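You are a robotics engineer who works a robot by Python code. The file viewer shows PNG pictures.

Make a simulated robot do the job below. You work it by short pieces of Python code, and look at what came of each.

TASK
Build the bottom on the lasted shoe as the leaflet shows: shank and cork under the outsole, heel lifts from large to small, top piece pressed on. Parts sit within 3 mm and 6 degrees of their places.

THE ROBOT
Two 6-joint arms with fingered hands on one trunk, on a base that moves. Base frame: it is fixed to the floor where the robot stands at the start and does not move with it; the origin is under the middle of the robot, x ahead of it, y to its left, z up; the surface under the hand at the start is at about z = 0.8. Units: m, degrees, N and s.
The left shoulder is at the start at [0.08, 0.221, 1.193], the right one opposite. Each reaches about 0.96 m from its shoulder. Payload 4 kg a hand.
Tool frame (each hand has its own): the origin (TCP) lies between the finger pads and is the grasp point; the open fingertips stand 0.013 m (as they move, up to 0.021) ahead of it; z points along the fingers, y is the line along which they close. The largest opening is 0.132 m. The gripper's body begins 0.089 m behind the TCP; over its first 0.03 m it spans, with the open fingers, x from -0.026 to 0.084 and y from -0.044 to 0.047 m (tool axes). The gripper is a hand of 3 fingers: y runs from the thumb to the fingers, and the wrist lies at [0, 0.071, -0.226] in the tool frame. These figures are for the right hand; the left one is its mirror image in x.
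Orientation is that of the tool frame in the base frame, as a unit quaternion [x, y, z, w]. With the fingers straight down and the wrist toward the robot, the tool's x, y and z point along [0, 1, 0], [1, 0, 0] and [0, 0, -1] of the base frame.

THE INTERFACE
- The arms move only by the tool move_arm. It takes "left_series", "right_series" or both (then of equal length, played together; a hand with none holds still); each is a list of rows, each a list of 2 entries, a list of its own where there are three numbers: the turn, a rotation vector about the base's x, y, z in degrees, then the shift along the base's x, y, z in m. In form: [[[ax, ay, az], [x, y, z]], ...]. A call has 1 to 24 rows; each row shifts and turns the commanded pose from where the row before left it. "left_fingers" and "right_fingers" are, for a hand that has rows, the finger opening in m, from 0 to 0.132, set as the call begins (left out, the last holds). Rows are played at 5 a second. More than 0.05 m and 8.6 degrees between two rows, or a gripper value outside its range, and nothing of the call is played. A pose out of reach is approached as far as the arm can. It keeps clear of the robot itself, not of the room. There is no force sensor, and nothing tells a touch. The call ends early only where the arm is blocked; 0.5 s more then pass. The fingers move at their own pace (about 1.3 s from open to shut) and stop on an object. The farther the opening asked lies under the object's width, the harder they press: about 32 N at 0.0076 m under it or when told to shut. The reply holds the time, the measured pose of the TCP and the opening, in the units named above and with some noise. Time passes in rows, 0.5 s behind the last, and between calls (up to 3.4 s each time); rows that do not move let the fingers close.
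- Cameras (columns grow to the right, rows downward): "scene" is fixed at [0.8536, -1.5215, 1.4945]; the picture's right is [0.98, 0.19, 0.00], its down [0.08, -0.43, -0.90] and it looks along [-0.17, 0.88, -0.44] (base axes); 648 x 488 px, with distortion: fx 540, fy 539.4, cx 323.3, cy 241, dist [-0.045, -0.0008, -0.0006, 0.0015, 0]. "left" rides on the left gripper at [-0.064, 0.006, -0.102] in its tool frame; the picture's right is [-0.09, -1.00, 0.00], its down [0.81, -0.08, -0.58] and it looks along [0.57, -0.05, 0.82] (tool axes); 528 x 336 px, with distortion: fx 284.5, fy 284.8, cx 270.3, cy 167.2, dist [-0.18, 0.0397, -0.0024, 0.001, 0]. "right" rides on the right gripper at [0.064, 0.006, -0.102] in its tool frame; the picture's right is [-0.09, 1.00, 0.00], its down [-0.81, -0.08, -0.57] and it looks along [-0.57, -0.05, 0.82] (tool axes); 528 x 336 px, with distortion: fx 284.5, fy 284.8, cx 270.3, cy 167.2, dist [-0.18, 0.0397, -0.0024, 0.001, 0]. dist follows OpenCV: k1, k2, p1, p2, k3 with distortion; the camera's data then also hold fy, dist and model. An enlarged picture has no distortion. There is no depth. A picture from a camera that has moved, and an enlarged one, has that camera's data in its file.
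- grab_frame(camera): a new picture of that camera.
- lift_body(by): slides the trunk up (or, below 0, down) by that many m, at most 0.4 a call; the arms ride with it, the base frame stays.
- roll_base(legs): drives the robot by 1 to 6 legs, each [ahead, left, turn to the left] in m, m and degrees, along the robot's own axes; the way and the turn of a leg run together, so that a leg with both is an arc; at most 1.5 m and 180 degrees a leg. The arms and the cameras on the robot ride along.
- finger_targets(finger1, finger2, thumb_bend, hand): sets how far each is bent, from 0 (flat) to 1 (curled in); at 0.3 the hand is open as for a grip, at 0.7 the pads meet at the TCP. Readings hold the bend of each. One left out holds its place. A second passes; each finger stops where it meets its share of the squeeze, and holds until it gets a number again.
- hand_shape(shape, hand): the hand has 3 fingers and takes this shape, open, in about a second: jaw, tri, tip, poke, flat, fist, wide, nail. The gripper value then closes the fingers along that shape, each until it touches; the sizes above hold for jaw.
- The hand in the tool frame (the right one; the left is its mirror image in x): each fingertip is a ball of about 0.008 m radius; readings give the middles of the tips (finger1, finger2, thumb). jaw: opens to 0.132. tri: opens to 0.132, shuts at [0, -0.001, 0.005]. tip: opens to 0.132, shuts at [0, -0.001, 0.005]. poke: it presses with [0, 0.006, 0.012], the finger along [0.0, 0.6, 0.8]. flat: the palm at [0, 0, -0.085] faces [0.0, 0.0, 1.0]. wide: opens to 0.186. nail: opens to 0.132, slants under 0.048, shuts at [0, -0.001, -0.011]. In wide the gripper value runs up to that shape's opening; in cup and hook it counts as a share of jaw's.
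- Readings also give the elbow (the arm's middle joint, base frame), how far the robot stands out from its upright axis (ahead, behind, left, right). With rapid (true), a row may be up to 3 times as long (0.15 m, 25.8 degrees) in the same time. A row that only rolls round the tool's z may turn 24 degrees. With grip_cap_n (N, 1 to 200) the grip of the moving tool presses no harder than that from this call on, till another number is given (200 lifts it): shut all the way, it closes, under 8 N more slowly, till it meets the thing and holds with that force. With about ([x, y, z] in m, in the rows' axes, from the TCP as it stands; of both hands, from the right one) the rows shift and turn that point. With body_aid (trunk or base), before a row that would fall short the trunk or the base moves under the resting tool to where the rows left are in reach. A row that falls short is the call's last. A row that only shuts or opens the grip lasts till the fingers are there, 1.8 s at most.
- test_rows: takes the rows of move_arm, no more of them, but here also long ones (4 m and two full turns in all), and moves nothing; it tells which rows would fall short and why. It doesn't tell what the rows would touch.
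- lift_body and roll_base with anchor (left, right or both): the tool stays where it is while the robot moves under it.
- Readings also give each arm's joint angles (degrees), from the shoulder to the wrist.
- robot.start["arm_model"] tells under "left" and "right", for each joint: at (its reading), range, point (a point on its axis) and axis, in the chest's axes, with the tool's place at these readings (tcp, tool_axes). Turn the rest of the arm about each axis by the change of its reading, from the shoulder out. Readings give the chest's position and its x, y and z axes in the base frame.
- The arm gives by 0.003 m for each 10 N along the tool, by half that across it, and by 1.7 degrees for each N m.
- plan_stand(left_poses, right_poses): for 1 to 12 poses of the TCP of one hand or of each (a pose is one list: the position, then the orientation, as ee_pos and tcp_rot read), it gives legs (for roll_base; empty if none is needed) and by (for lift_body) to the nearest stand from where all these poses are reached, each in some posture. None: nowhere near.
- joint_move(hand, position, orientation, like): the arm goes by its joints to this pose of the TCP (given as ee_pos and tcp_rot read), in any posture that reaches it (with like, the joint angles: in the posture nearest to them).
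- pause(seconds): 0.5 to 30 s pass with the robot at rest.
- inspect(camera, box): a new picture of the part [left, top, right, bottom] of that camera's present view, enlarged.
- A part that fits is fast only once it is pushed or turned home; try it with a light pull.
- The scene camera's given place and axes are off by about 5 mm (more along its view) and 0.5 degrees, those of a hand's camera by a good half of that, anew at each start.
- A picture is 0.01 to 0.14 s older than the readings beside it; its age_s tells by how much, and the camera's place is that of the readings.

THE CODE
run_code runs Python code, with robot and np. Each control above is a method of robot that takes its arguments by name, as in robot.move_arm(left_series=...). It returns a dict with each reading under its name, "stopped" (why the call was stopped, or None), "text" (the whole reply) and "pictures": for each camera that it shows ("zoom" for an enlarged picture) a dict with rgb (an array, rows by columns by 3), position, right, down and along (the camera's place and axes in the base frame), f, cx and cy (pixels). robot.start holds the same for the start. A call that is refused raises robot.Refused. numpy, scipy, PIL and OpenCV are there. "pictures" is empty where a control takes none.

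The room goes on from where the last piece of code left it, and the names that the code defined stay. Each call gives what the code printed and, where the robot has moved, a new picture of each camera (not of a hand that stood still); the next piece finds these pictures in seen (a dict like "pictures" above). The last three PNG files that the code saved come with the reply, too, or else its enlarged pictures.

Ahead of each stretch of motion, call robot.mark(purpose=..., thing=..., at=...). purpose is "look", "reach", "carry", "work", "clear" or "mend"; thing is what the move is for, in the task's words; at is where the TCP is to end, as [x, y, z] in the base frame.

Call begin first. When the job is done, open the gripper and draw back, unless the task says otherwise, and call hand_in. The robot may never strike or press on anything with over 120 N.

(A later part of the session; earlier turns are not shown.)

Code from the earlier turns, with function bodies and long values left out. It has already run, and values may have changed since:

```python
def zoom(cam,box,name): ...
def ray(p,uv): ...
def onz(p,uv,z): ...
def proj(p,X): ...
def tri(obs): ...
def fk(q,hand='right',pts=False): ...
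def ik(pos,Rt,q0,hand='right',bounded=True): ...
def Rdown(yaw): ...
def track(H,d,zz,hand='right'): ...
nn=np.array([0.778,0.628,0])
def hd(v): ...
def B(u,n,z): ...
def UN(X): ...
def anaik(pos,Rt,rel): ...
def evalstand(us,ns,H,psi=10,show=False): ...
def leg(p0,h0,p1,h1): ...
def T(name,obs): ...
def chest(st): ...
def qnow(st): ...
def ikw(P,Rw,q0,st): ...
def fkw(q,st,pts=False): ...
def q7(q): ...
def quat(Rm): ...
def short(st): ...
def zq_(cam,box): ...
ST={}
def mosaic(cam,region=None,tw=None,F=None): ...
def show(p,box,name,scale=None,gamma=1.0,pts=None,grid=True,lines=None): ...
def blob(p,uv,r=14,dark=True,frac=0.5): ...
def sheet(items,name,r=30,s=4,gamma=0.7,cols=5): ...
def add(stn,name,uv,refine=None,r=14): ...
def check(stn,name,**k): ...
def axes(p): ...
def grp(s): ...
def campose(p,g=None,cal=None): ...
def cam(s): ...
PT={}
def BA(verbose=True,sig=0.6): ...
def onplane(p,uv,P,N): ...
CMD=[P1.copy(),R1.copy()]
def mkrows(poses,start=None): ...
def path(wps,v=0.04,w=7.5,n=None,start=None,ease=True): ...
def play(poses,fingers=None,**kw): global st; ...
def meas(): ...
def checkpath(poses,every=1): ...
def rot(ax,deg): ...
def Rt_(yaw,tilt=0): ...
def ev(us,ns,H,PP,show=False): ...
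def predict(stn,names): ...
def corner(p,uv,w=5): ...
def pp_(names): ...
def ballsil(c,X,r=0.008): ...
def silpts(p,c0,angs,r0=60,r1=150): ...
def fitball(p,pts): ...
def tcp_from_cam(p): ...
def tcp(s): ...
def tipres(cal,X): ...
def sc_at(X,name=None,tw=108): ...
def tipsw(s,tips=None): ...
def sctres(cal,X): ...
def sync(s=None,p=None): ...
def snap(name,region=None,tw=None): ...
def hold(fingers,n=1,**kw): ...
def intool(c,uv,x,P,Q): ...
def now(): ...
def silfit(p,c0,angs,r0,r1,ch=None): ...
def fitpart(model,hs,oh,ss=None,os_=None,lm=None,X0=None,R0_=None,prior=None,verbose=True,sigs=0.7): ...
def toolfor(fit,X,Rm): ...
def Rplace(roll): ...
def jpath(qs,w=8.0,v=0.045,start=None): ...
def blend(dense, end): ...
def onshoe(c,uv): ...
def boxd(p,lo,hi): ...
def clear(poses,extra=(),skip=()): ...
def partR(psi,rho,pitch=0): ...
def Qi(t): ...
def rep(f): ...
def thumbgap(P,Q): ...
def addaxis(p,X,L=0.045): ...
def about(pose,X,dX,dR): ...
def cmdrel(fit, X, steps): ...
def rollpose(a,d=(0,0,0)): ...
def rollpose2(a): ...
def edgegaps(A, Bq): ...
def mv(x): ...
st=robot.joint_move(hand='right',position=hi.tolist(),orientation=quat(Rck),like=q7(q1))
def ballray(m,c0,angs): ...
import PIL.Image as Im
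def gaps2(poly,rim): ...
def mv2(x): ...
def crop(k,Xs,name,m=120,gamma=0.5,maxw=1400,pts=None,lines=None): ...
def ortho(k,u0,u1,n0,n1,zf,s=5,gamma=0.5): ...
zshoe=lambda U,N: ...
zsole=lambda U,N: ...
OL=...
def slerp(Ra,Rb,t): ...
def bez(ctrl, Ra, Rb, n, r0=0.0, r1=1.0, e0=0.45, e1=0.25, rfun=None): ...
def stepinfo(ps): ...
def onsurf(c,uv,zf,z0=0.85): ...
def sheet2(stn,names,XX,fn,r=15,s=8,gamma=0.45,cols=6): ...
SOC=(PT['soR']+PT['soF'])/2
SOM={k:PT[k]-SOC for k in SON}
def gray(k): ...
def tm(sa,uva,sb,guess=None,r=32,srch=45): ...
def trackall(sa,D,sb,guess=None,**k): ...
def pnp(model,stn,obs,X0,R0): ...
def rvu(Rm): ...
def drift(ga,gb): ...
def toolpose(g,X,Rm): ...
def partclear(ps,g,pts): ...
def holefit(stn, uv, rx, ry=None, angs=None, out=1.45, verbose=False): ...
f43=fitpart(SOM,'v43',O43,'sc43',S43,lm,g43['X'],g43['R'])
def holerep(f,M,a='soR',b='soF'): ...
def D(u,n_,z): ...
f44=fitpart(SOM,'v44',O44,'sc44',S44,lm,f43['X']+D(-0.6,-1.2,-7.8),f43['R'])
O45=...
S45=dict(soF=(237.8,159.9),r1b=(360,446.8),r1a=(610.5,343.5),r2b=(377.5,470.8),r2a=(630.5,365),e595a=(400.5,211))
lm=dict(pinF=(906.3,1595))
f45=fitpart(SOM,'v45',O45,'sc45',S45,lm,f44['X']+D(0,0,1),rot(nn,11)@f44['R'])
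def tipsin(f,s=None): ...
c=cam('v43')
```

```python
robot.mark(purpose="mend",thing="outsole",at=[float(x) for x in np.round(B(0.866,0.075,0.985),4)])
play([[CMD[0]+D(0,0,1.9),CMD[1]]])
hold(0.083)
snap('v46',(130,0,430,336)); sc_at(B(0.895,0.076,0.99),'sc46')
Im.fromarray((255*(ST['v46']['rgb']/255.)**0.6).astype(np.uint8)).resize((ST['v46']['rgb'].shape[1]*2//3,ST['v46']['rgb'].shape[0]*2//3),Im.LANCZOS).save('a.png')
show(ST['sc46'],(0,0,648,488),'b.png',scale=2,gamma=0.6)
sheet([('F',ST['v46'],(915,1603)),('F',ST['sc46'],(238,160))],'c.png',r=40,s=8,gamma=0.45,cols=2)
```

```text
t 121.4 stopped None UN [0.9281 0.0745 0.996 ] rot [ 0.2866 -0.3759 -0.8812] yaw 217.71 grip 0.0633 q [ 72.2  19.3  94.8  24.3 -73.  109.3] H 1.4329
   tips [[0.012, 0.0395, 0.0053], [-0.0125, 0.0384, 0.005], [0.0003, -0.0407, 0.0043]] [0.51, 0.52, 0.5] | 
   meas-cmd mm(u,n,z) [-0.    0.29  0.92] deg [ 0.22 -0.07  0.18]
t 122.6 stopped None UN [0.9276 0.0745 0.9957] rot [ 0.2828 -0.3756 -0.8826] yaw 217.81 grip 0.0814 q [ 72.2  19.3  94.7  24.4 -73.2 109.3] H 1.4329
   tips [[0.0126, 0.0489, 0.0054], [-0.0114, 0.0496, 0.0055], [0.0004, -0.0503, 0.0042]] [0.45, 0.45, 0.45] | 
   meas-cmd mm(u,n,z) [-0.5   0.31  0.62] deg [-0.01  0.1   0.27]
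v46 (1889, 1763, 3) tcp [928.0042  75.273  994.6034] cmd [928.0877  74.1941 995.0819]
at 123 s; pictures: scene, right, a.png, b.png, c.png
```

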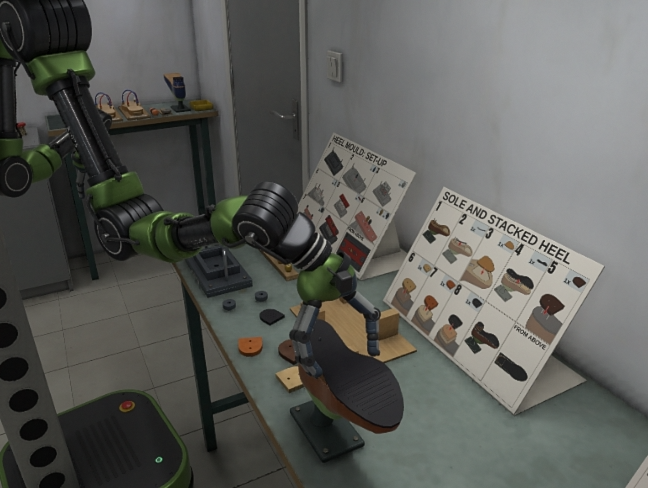

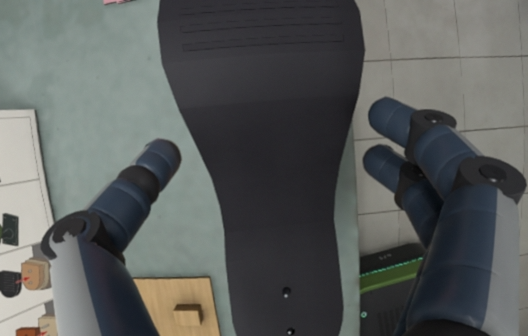

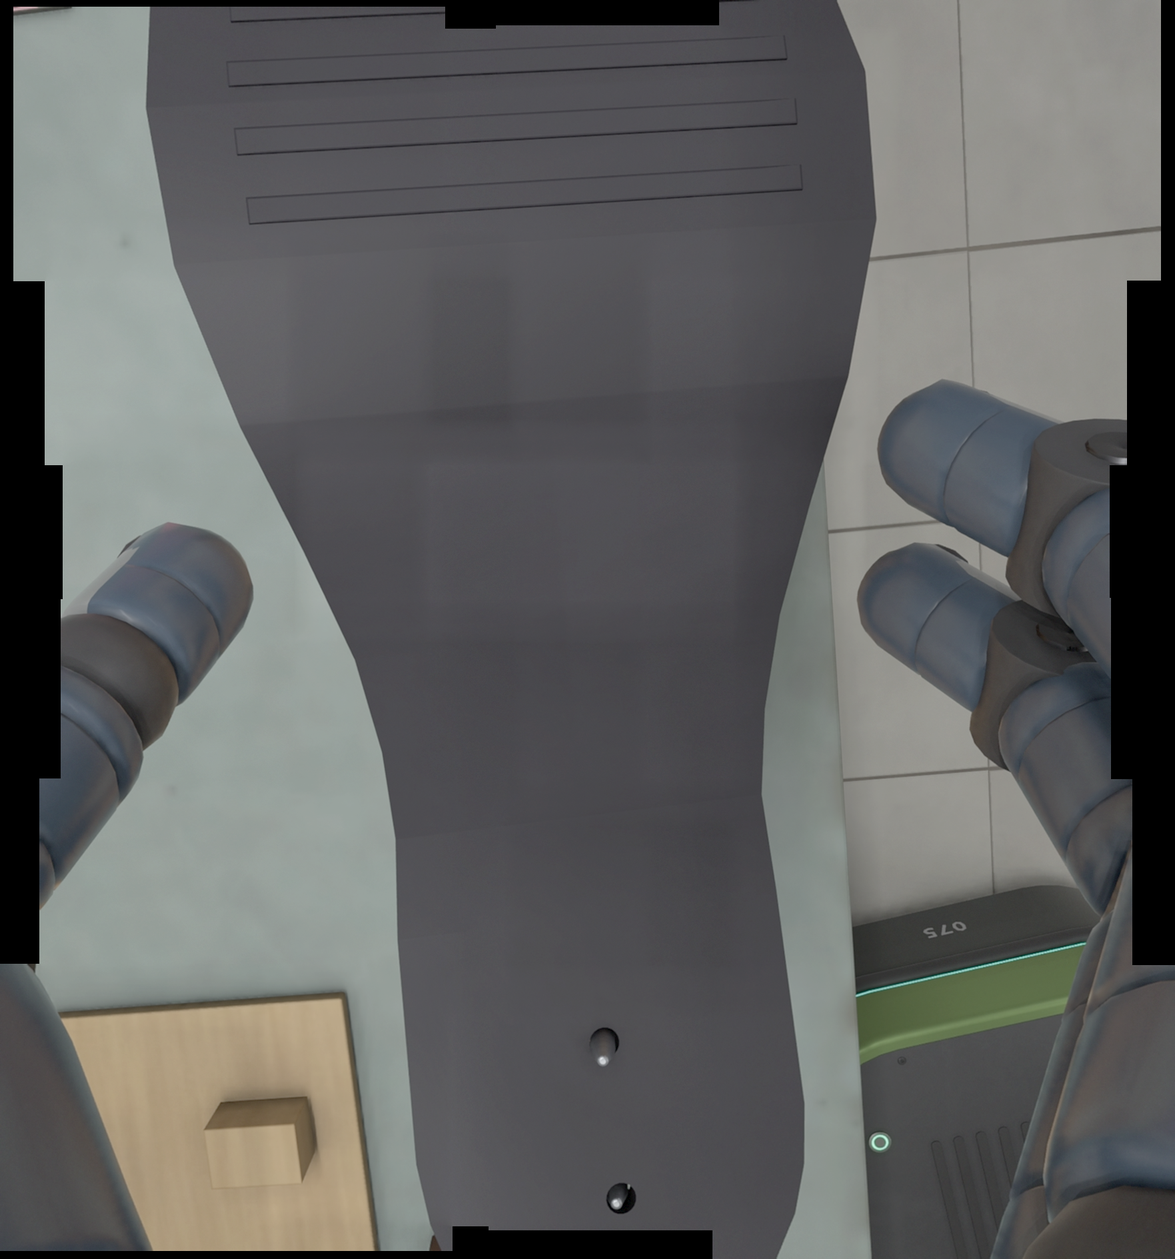

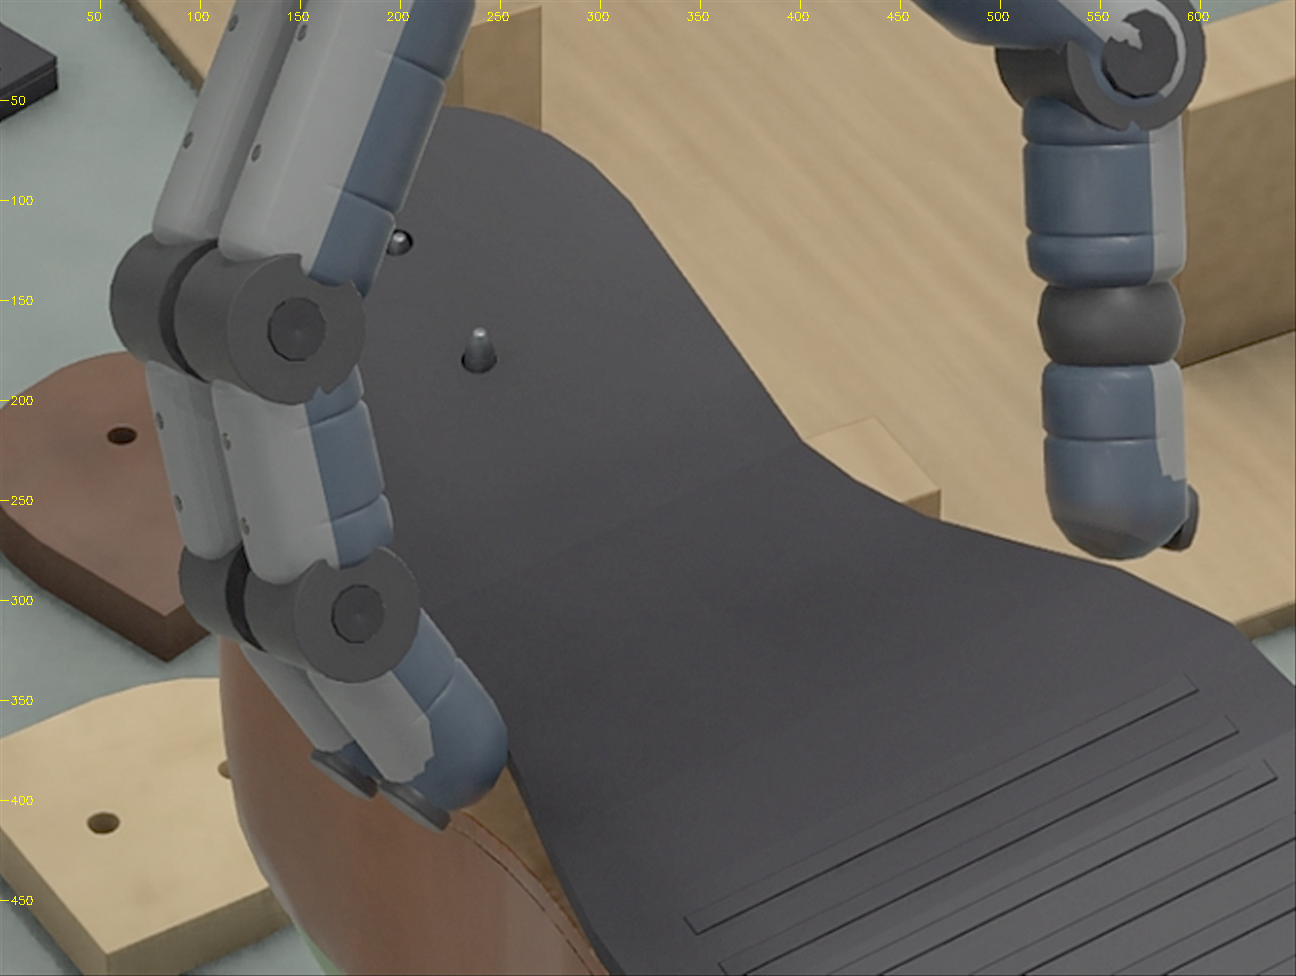

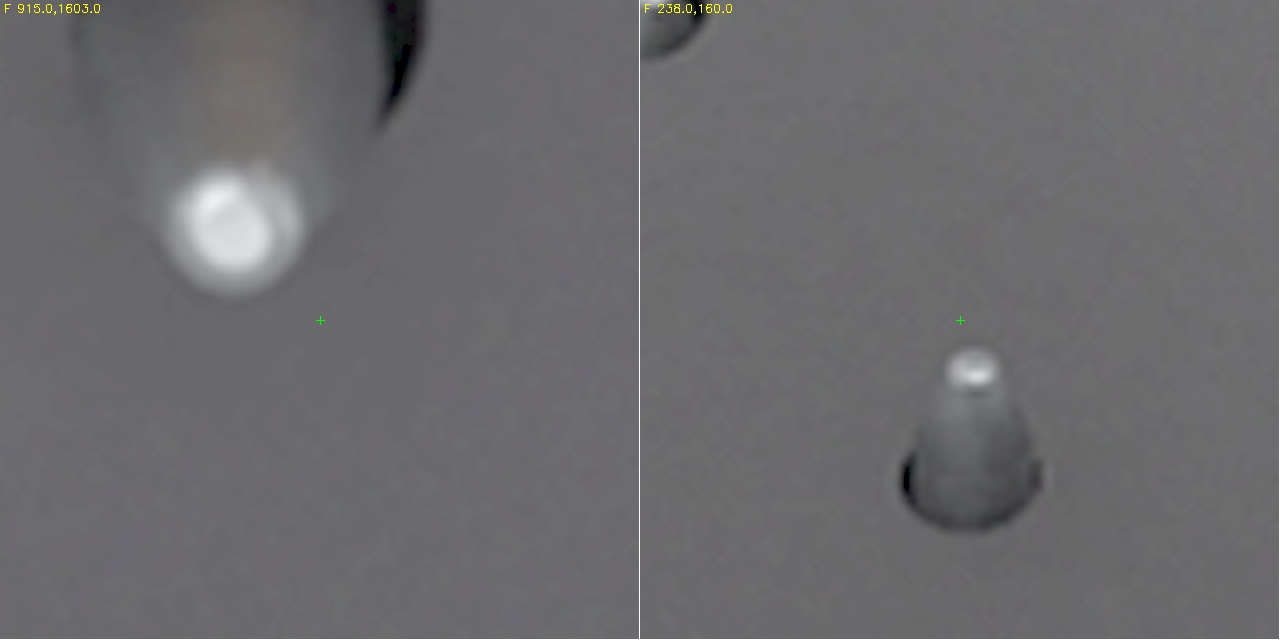

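```python
O46=dict(r1a=(370,297),r1b=(1201,247),r2a=(352,192),r2b=(1193,147.5),r3a=(340,93),r3b=(1177,54),e670b=(1314,327),e670a=(261,398),e595b=(1143,1193),e595a=(594,1257),e689a=(219,160),e689b=(1297,105))
O46['soR']=holefit('v46',(931.5,1797),22.5,23.5,verbose=True)
S46=dict(soF=(239.5,180),r1b=(348.5,467),r1a=(599,345),r2a=(619.5,365.5),e595a=(401.5,221))
sheet([(k,ST['v46'],v) for k,v in O46.items()],'a.png',gamma=0.45,cols=7)
sheet([(k,ST['sc46'],v) for k,v in S46.items()],'b.png',r=15,s=8,gamma=0.45,cols=6)
lm=dict(pinF=(904.5,1591.7),pinR=(924,1803))
f46=fitpart(SOM,'v46',O46,'sc46',S46,lm,f45['X']+D(0,0,-7),f45['R'])
holerep(f46,SOM);print('rot',rvu(f46['R']))
def under(f):
    for u_ in (560,623,670,713,745,759):
        out=[]
        for n_ in (np.interp(u_,OL[:,0],OL[:,1])+2,np.interp(u_,OL[:,0],OL[:,2])-2):
            W=UN(f['X']+f['R']@(B(u_/1000,n_/1000,(float(zsole(u_,0))-0.4-4.5)/1000)-SOC))*1000
            out.append((np.round(W,1).tolist(),round(W[2]-float(zshoe(W[0],0)),1)))
        print(u_,out)
under(f46)
```

```text
v46 [ 931.6  1797.66   22.26   23.32    0.04] 60 0.07
part [841.05  75.09 978.99] +- [0.11 0.2  0.25] rot(roll u,pitch n,yaw) [11.91  5.48 51.73] +- [0.09 0.11 0.07]
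tcp [927.49  74.89 994.62] corr [-0.62  0.16  0.02] [-0.04 -0.04 -0.01] res {'hr1a': [-1.1, -0.1], 'hr1b': [-0.3, -0.7], 'hr2a': [-0.8, 0.9], 'hr2b': [0.1, -0.0], 'hr3a': [-0.0, -0.1], 'hr3b': [-1.0, -0.7], 'he670b': [1.2, 0.9], 'he670a': [0.4, 0.4], 'he595b': [-0.4, -1.0], 'he595a': [0.1, 0.7], 'he689a': [0.8, -0.5], 'he689b': [1.4, 1.0], 'hsoR': [0.4, -0.1], 'lpinF': [-0.7, -1.2], 'lpinR': [0.1, 0.8], 'ssoF': [0.3, -0.3], 'sr1b': [0.1, 0.1], 'sr1a': [0.2, 0.0], 'sr2a': [0.0, 0.3], 'se595a': [0.2, -0.1]}
soR - pin [ 0.94 -0.9   0.34]
soF - pin [ 0.67 -0.46 -3.63]
rot [8.14 9.71 0.4 ]
560 [([852.8, 47.1, 968.3], np.float64(30.2)), ([853.1, 103.7, 976.4], np.float64(38.3))]
623 [([917.7, 45.1, 973.6], np.float64(18.3)), ([918.0, 102.1, 981.7], np.float64(26.3))]
670 [([967.5, 32.5, 984.6], np.float64(8.6)), ([967.9, 113.9, 996.2], np.float64(20.1))]
713 [([1010.1, 38.2, 979.7], np.float64(3.2)), ([1010.5, 112.9, 990.3], np.float64(13.9))]
745 [([1040.8, 55.9, 971.3], np.float64(0.5)), ([1041.0, 100.4, 977.7], np.float64(7.0))]
759 [([1054.1, 76.4, 968.4], np.float64(0.9)), ([1054.2, 84.9, 969.6], np.float64(2.2))]
at 123 s; pictures: a.png, b.png
```

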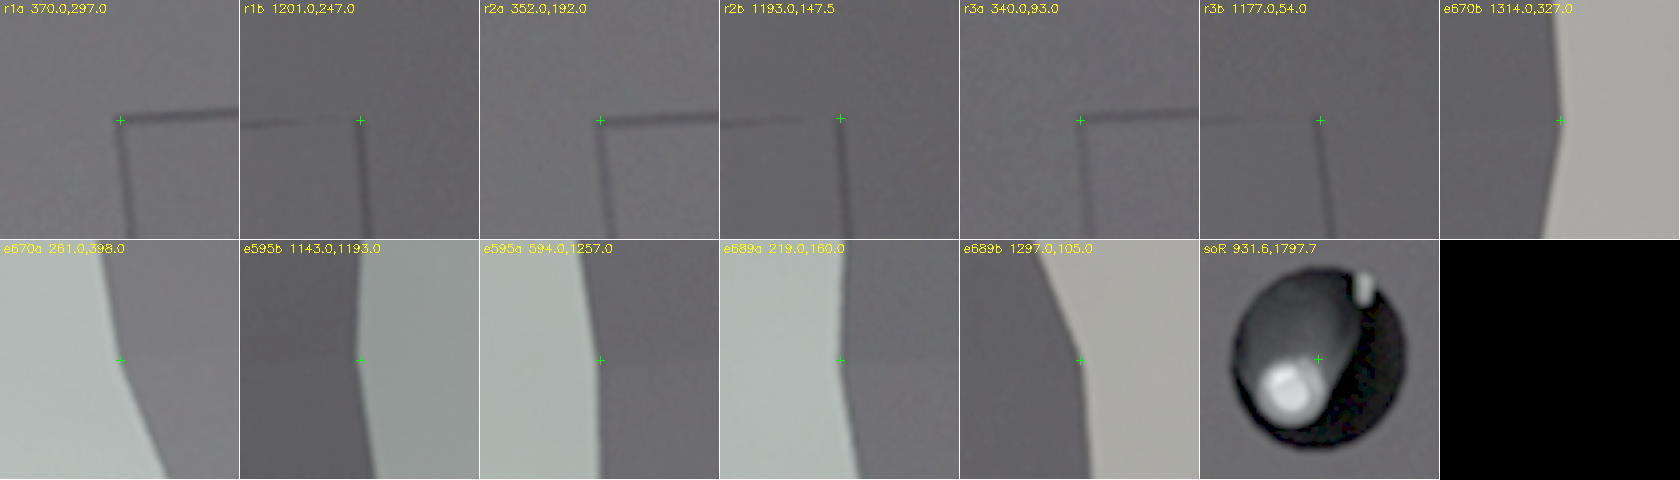

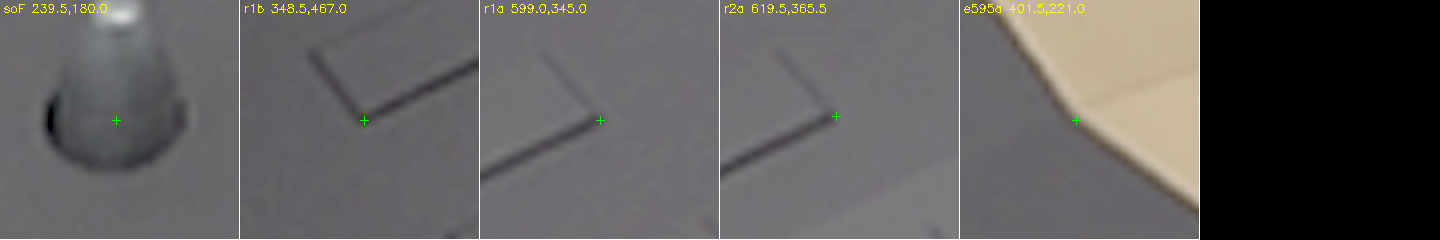

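```python
Rv=Rdown(218.5)
goal=[PT['pinR']+D(1.2,0,0)+[0,0,1.002-PT['pinR'][2]],Rv]
ps=bez([CMD[0],CMD[0]+D(-8,0,22),goal[0]+D(25,0,16),goal[0]],CMD[1],Rv,9,e0=0.7,e1=0.35)
for q in ps: print(np.round(UN(q[0])*1000,1))
print(stepinfo(ps));checkpath(ps,every=4)
robot.mark(purpose="mend",thing="outsole",at=[float(x) for x in np.round(goal[0],4)])
play(ps[:3])
play(ps[3:],fingers=0.0115)
snap('v47',(170,40,400,260)); sc_at(B(0.86,0.076,0.975),'sc47')
Im.fromarray((255*(ST['v47']['rgb']/255.)**0.6).astype(np.uint8)).save('a.png')
show(ST['sc47'],(0,0,648,488),'b.png',scale=2,gamma=0.6)
```

```text
[ 921.9   74.3 1002.8]
[ 910.4   74.5 1008.5]
[ 896.5   74.8 1011.7]
[ 882.2   75.1 1012.9]
[ 867.9   75.3 1012.5]
[ 853.7   75.6 1010.6]
[ 841.9   75.7 1007.6]
[ 833.9   75.8 1004.4]
[ 829.5   75.8 1002. ]
[(np.float64(9.9), np.float64(1.7)), (np.float64(12.9), np.float64(3.0)), (np.float64(14.3), np.float64(4.2)), (np.float64(14.3), np.float64(4.7)), (np.float64(14.3), np.float64(4.7)), (np.float64(14.3), np.float64(4.3)), (np.float64(12.2), np.float64(3.1)), (np.float64(8.6), np.float64(1.7)), (np.float64(5.0), np.float64(0.8))]
0 [0.9219 0.0743 1.0028] [ 72.  20.  96.  24. -76. 111.] err 0.0 margin 35.1
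4 [0.8679 0.0753 1.0125] [ 73.  22.  97.  31. -91. 122.] err 0.0 margin 24.2
8 [0.8295 0.0758 1.002 ] [ 73.  22.  96.  35. -96. 128.] err 0.0 margin 18.9
t 123.8 stopped None UN [0.896  0.0749 1.0104] rot [ 0.1975 -0.2652 -0.9437] yaw 217.94 grip 0.0814 q [ 72.2  20.8  97.9  26.5 -83.6 116.3] H 1.4329
   tips [[0.0126, 0.0489, 0.0054], [-0.0114, 0.0496, 0.0055], [-0.0001, -0.0522, 0.0029]] [0.45, 0.45, 0.45] | 
   meas-cmd mm(u,n,z) [-0.42  0.12 -1.33] deg [-0.1  -0.1   0.07]
t 125.6 stopped None UN [0.8297 0.0746 1.0016] rot [ 0.0027 -0.0035 -1.    ] yaw 218.3 grip 0.0149 q [ 72.7  21.9  96.7  35.1 -96.3 127.8] H 1.4329
   tips [[0.0116, 0.0139, 0.0044], [-0.0118, 0.0139, 0.0057], [0.0005, -0.0143, 0.0026]] [0.66, 0.66, 0.66] | 
   meas-cmd mm(u,n,z) [ 0.26 -1.25 -0.4 ] deg [-0.01 -0.26 -0.2 ]
v47 (1160, 1237, 3) tcp [ 828.9286   77.2898 1002.6538] cmd [ 829.4881   75.8318 1002.    ]
at 126 s; pictures: scene, right, a.png, b.png
```

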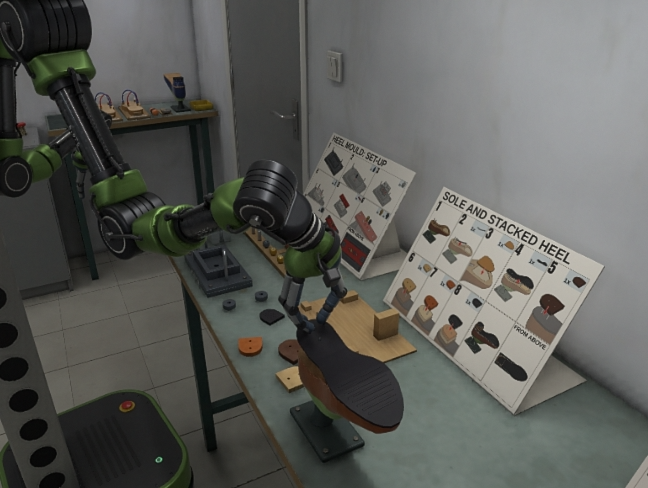

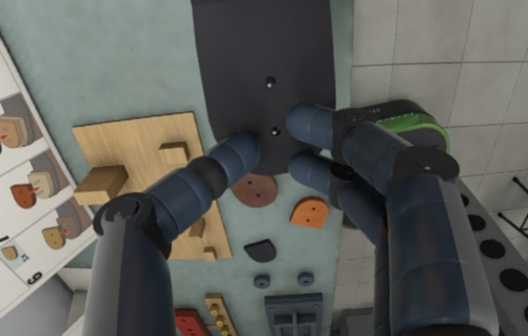

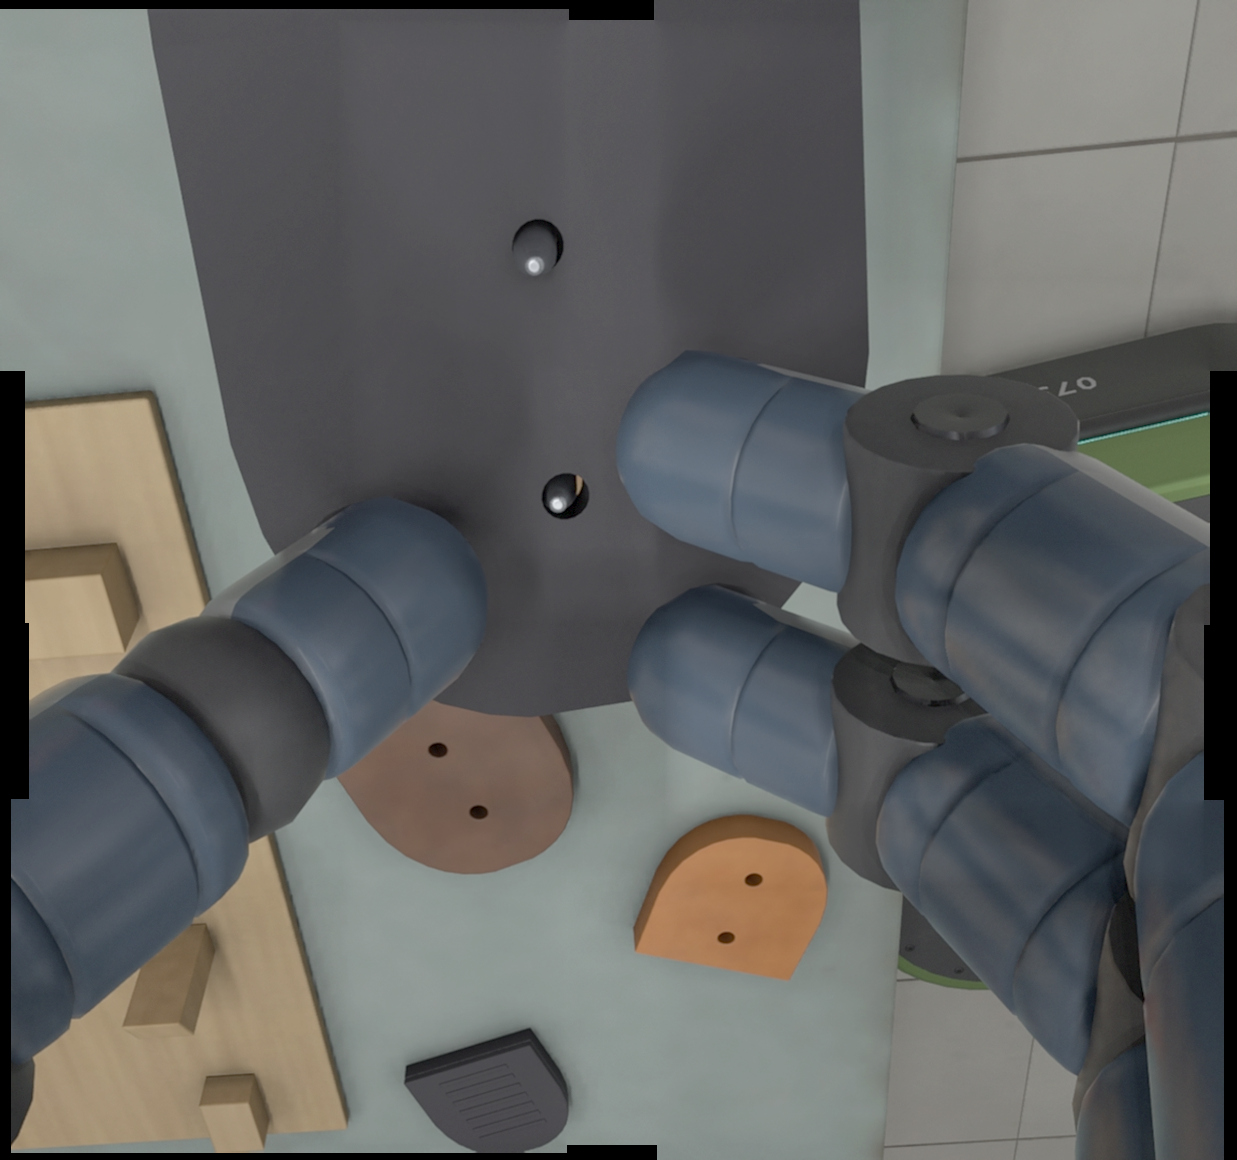

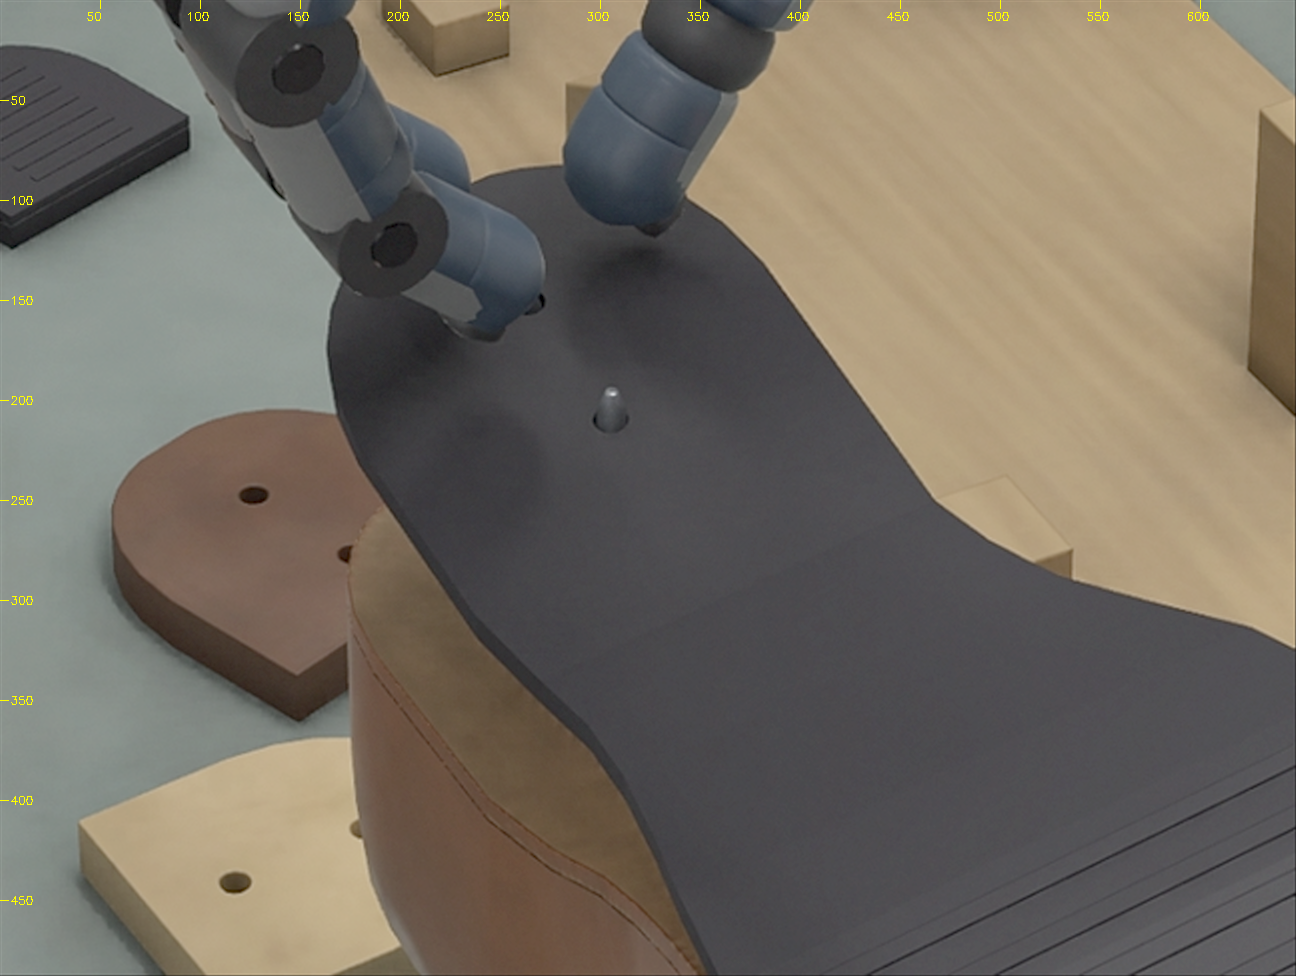

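```python
robot.mark(purpose="work",thing="outsole",at=[float(x) for x in np.round(B(0.8295,0.0758,0.957),4)])
play([[CMD[0]+D(0,0,-dz),CMD[1]] for dz in (4,8,12,16)])
snap('v48',(170,0,400,260)); sc_at(B(0.86,0.076,0.975),'sc48')
Im.fromarray((255*(ST['v48']['rgb']/255.)**0.6).astype(np.uint8)).save('a.png')
show(ST['sc48'],(0,0,648,488),'b.png',scale=2,gamma=0.6)
```

```text
t 127.1 stopped None UN [0.83   0.0757 0.9856] rot [ 0.0027 -0.0035 -1.    ] yaw 218.3 grip 0.0098 q [ 72.8  21.1  95.2  35.  -94.4 126.4] H 1.4328
   tips [[0.012, 0.014, 0.0057], [-0.0118, 0.0139, 0.0057], [0.0, -0.0142, 0.0052]] [0.66, 0.66, 0.67] | 
   meas-cmd mm(u,n,z) [ 0.5  -0.15 -0.4 ] deg [-0.01 -0.26 -0.2 ]
v48 (1398, 1304, 3) tcp [828.7687  76.4904 984.4915] cmd [829.4881  75.8318 986.    ]
at 127 s; pictures: scene, right, a.png, b.png
```

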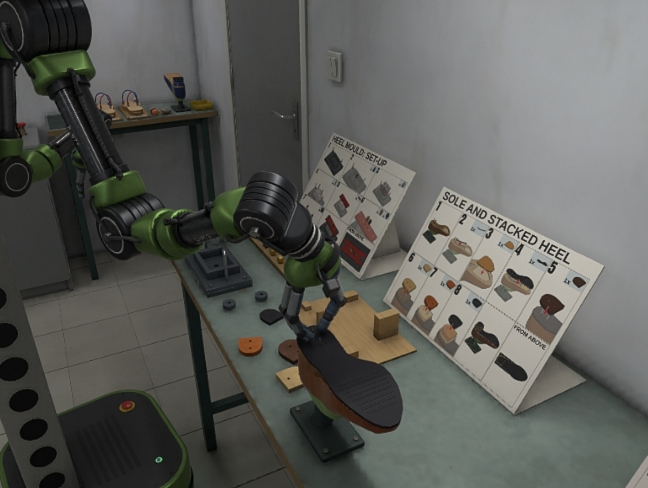

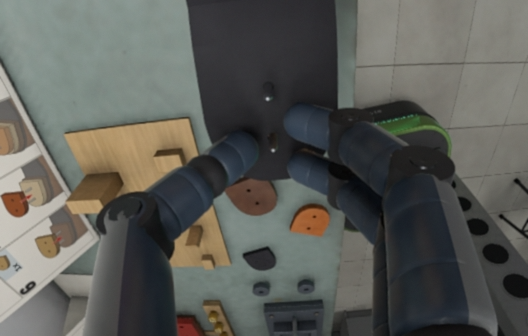

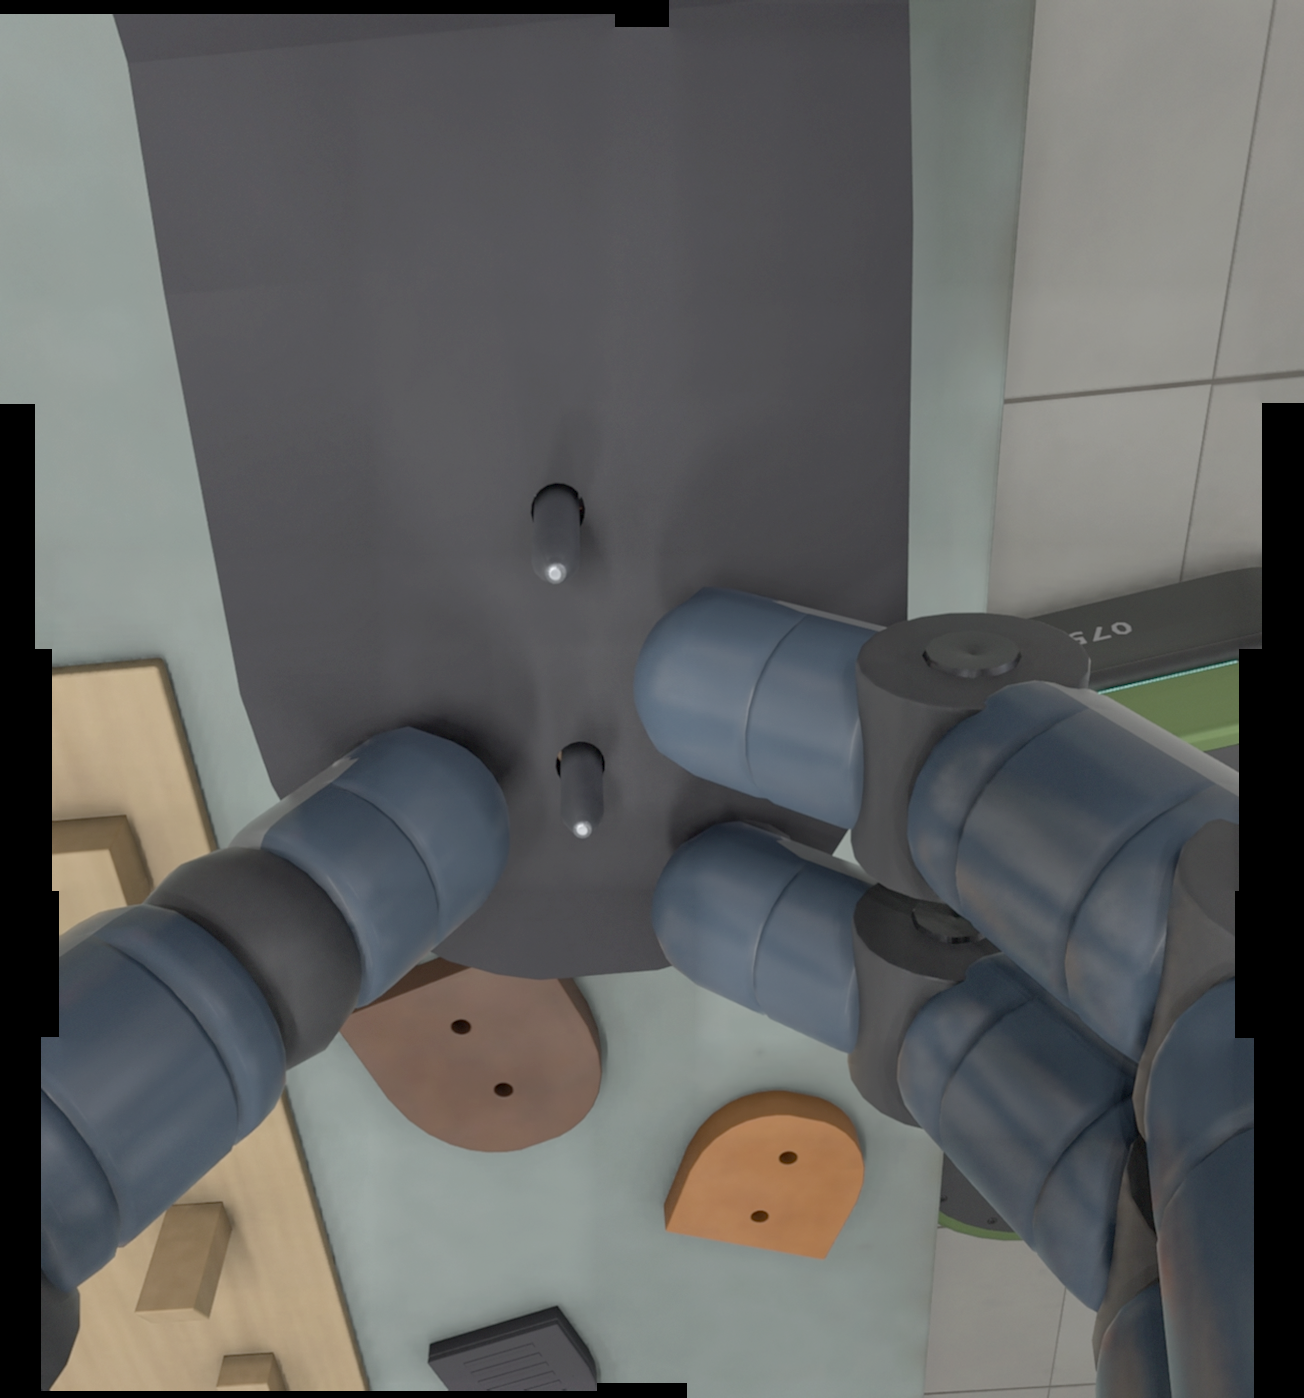

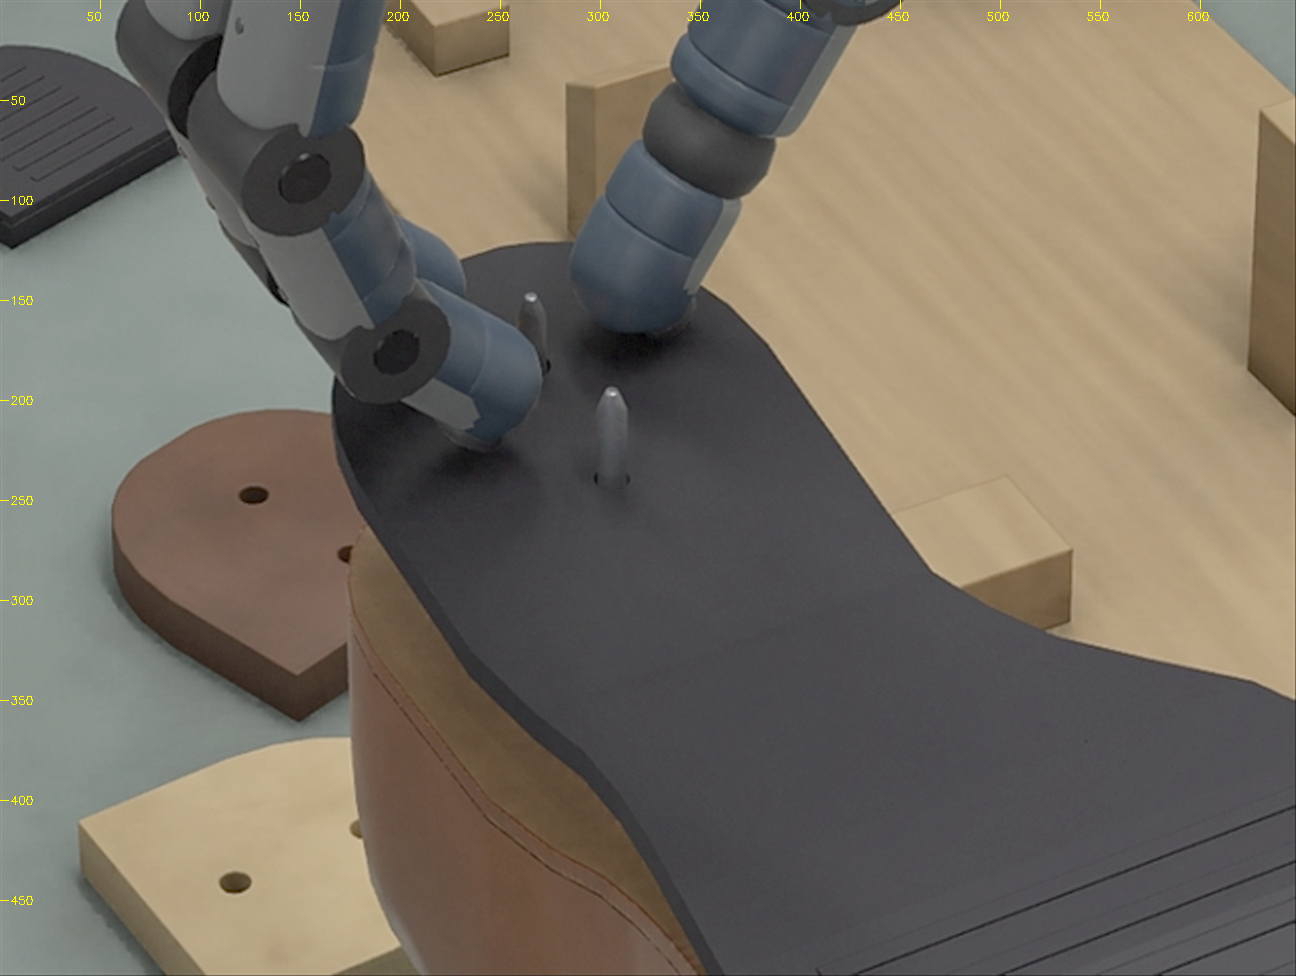

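```python
play([[CMD[0]+D(0,0,-dz),CMD[1]] for dz in (6,13,20,25,28,29.2)])
snap('v49',(170,0,400,260)); sc_at(B(0.86,0.076,0.955),'sc49');sc_at(B(1.0,0.076,0.975),'sc49b')
Im.fromarray((255*(ST['v49']['rgb']/255.)**0.6).astype(np.uint8)).save('a.png')
show(ST['sc49'],(0,0,648,488),'b.png',scale=2,gamma=0.6)
show(ST['sc49b'],(0,0,648,488),'c.png',scale=2,gamma=0.6)
```

```text
t 128.8 stopped None UN [0.8294 0.075  0.958 ] rot [ 0.0027 -0.0035 -1.    ] yaw 218.3 grip 0.0117 q [ 72.8  19.7  92.3  34.8 -90.8 124. ] H 1.4329
   tips [[0.0117, 0.0149, 0.0048], [-0.0118, 0.0139, 0.0057], [-0.0001, -0.0144, 0.0041]] [0.67, 0.66, 0.66] | 
   meas-cmd mm(u,n,z) [-0.07 -0.85  1.2 ] deg [-0.01 -0.26 -0.2 ]
v49 (1398, 1304, 3) tcp [829.0079  75.5401 958.2735] cmd [829.4881  75.8318 956.8   ]
at 129 s; pictures: scene, right, a.png, b.png, c.png
```

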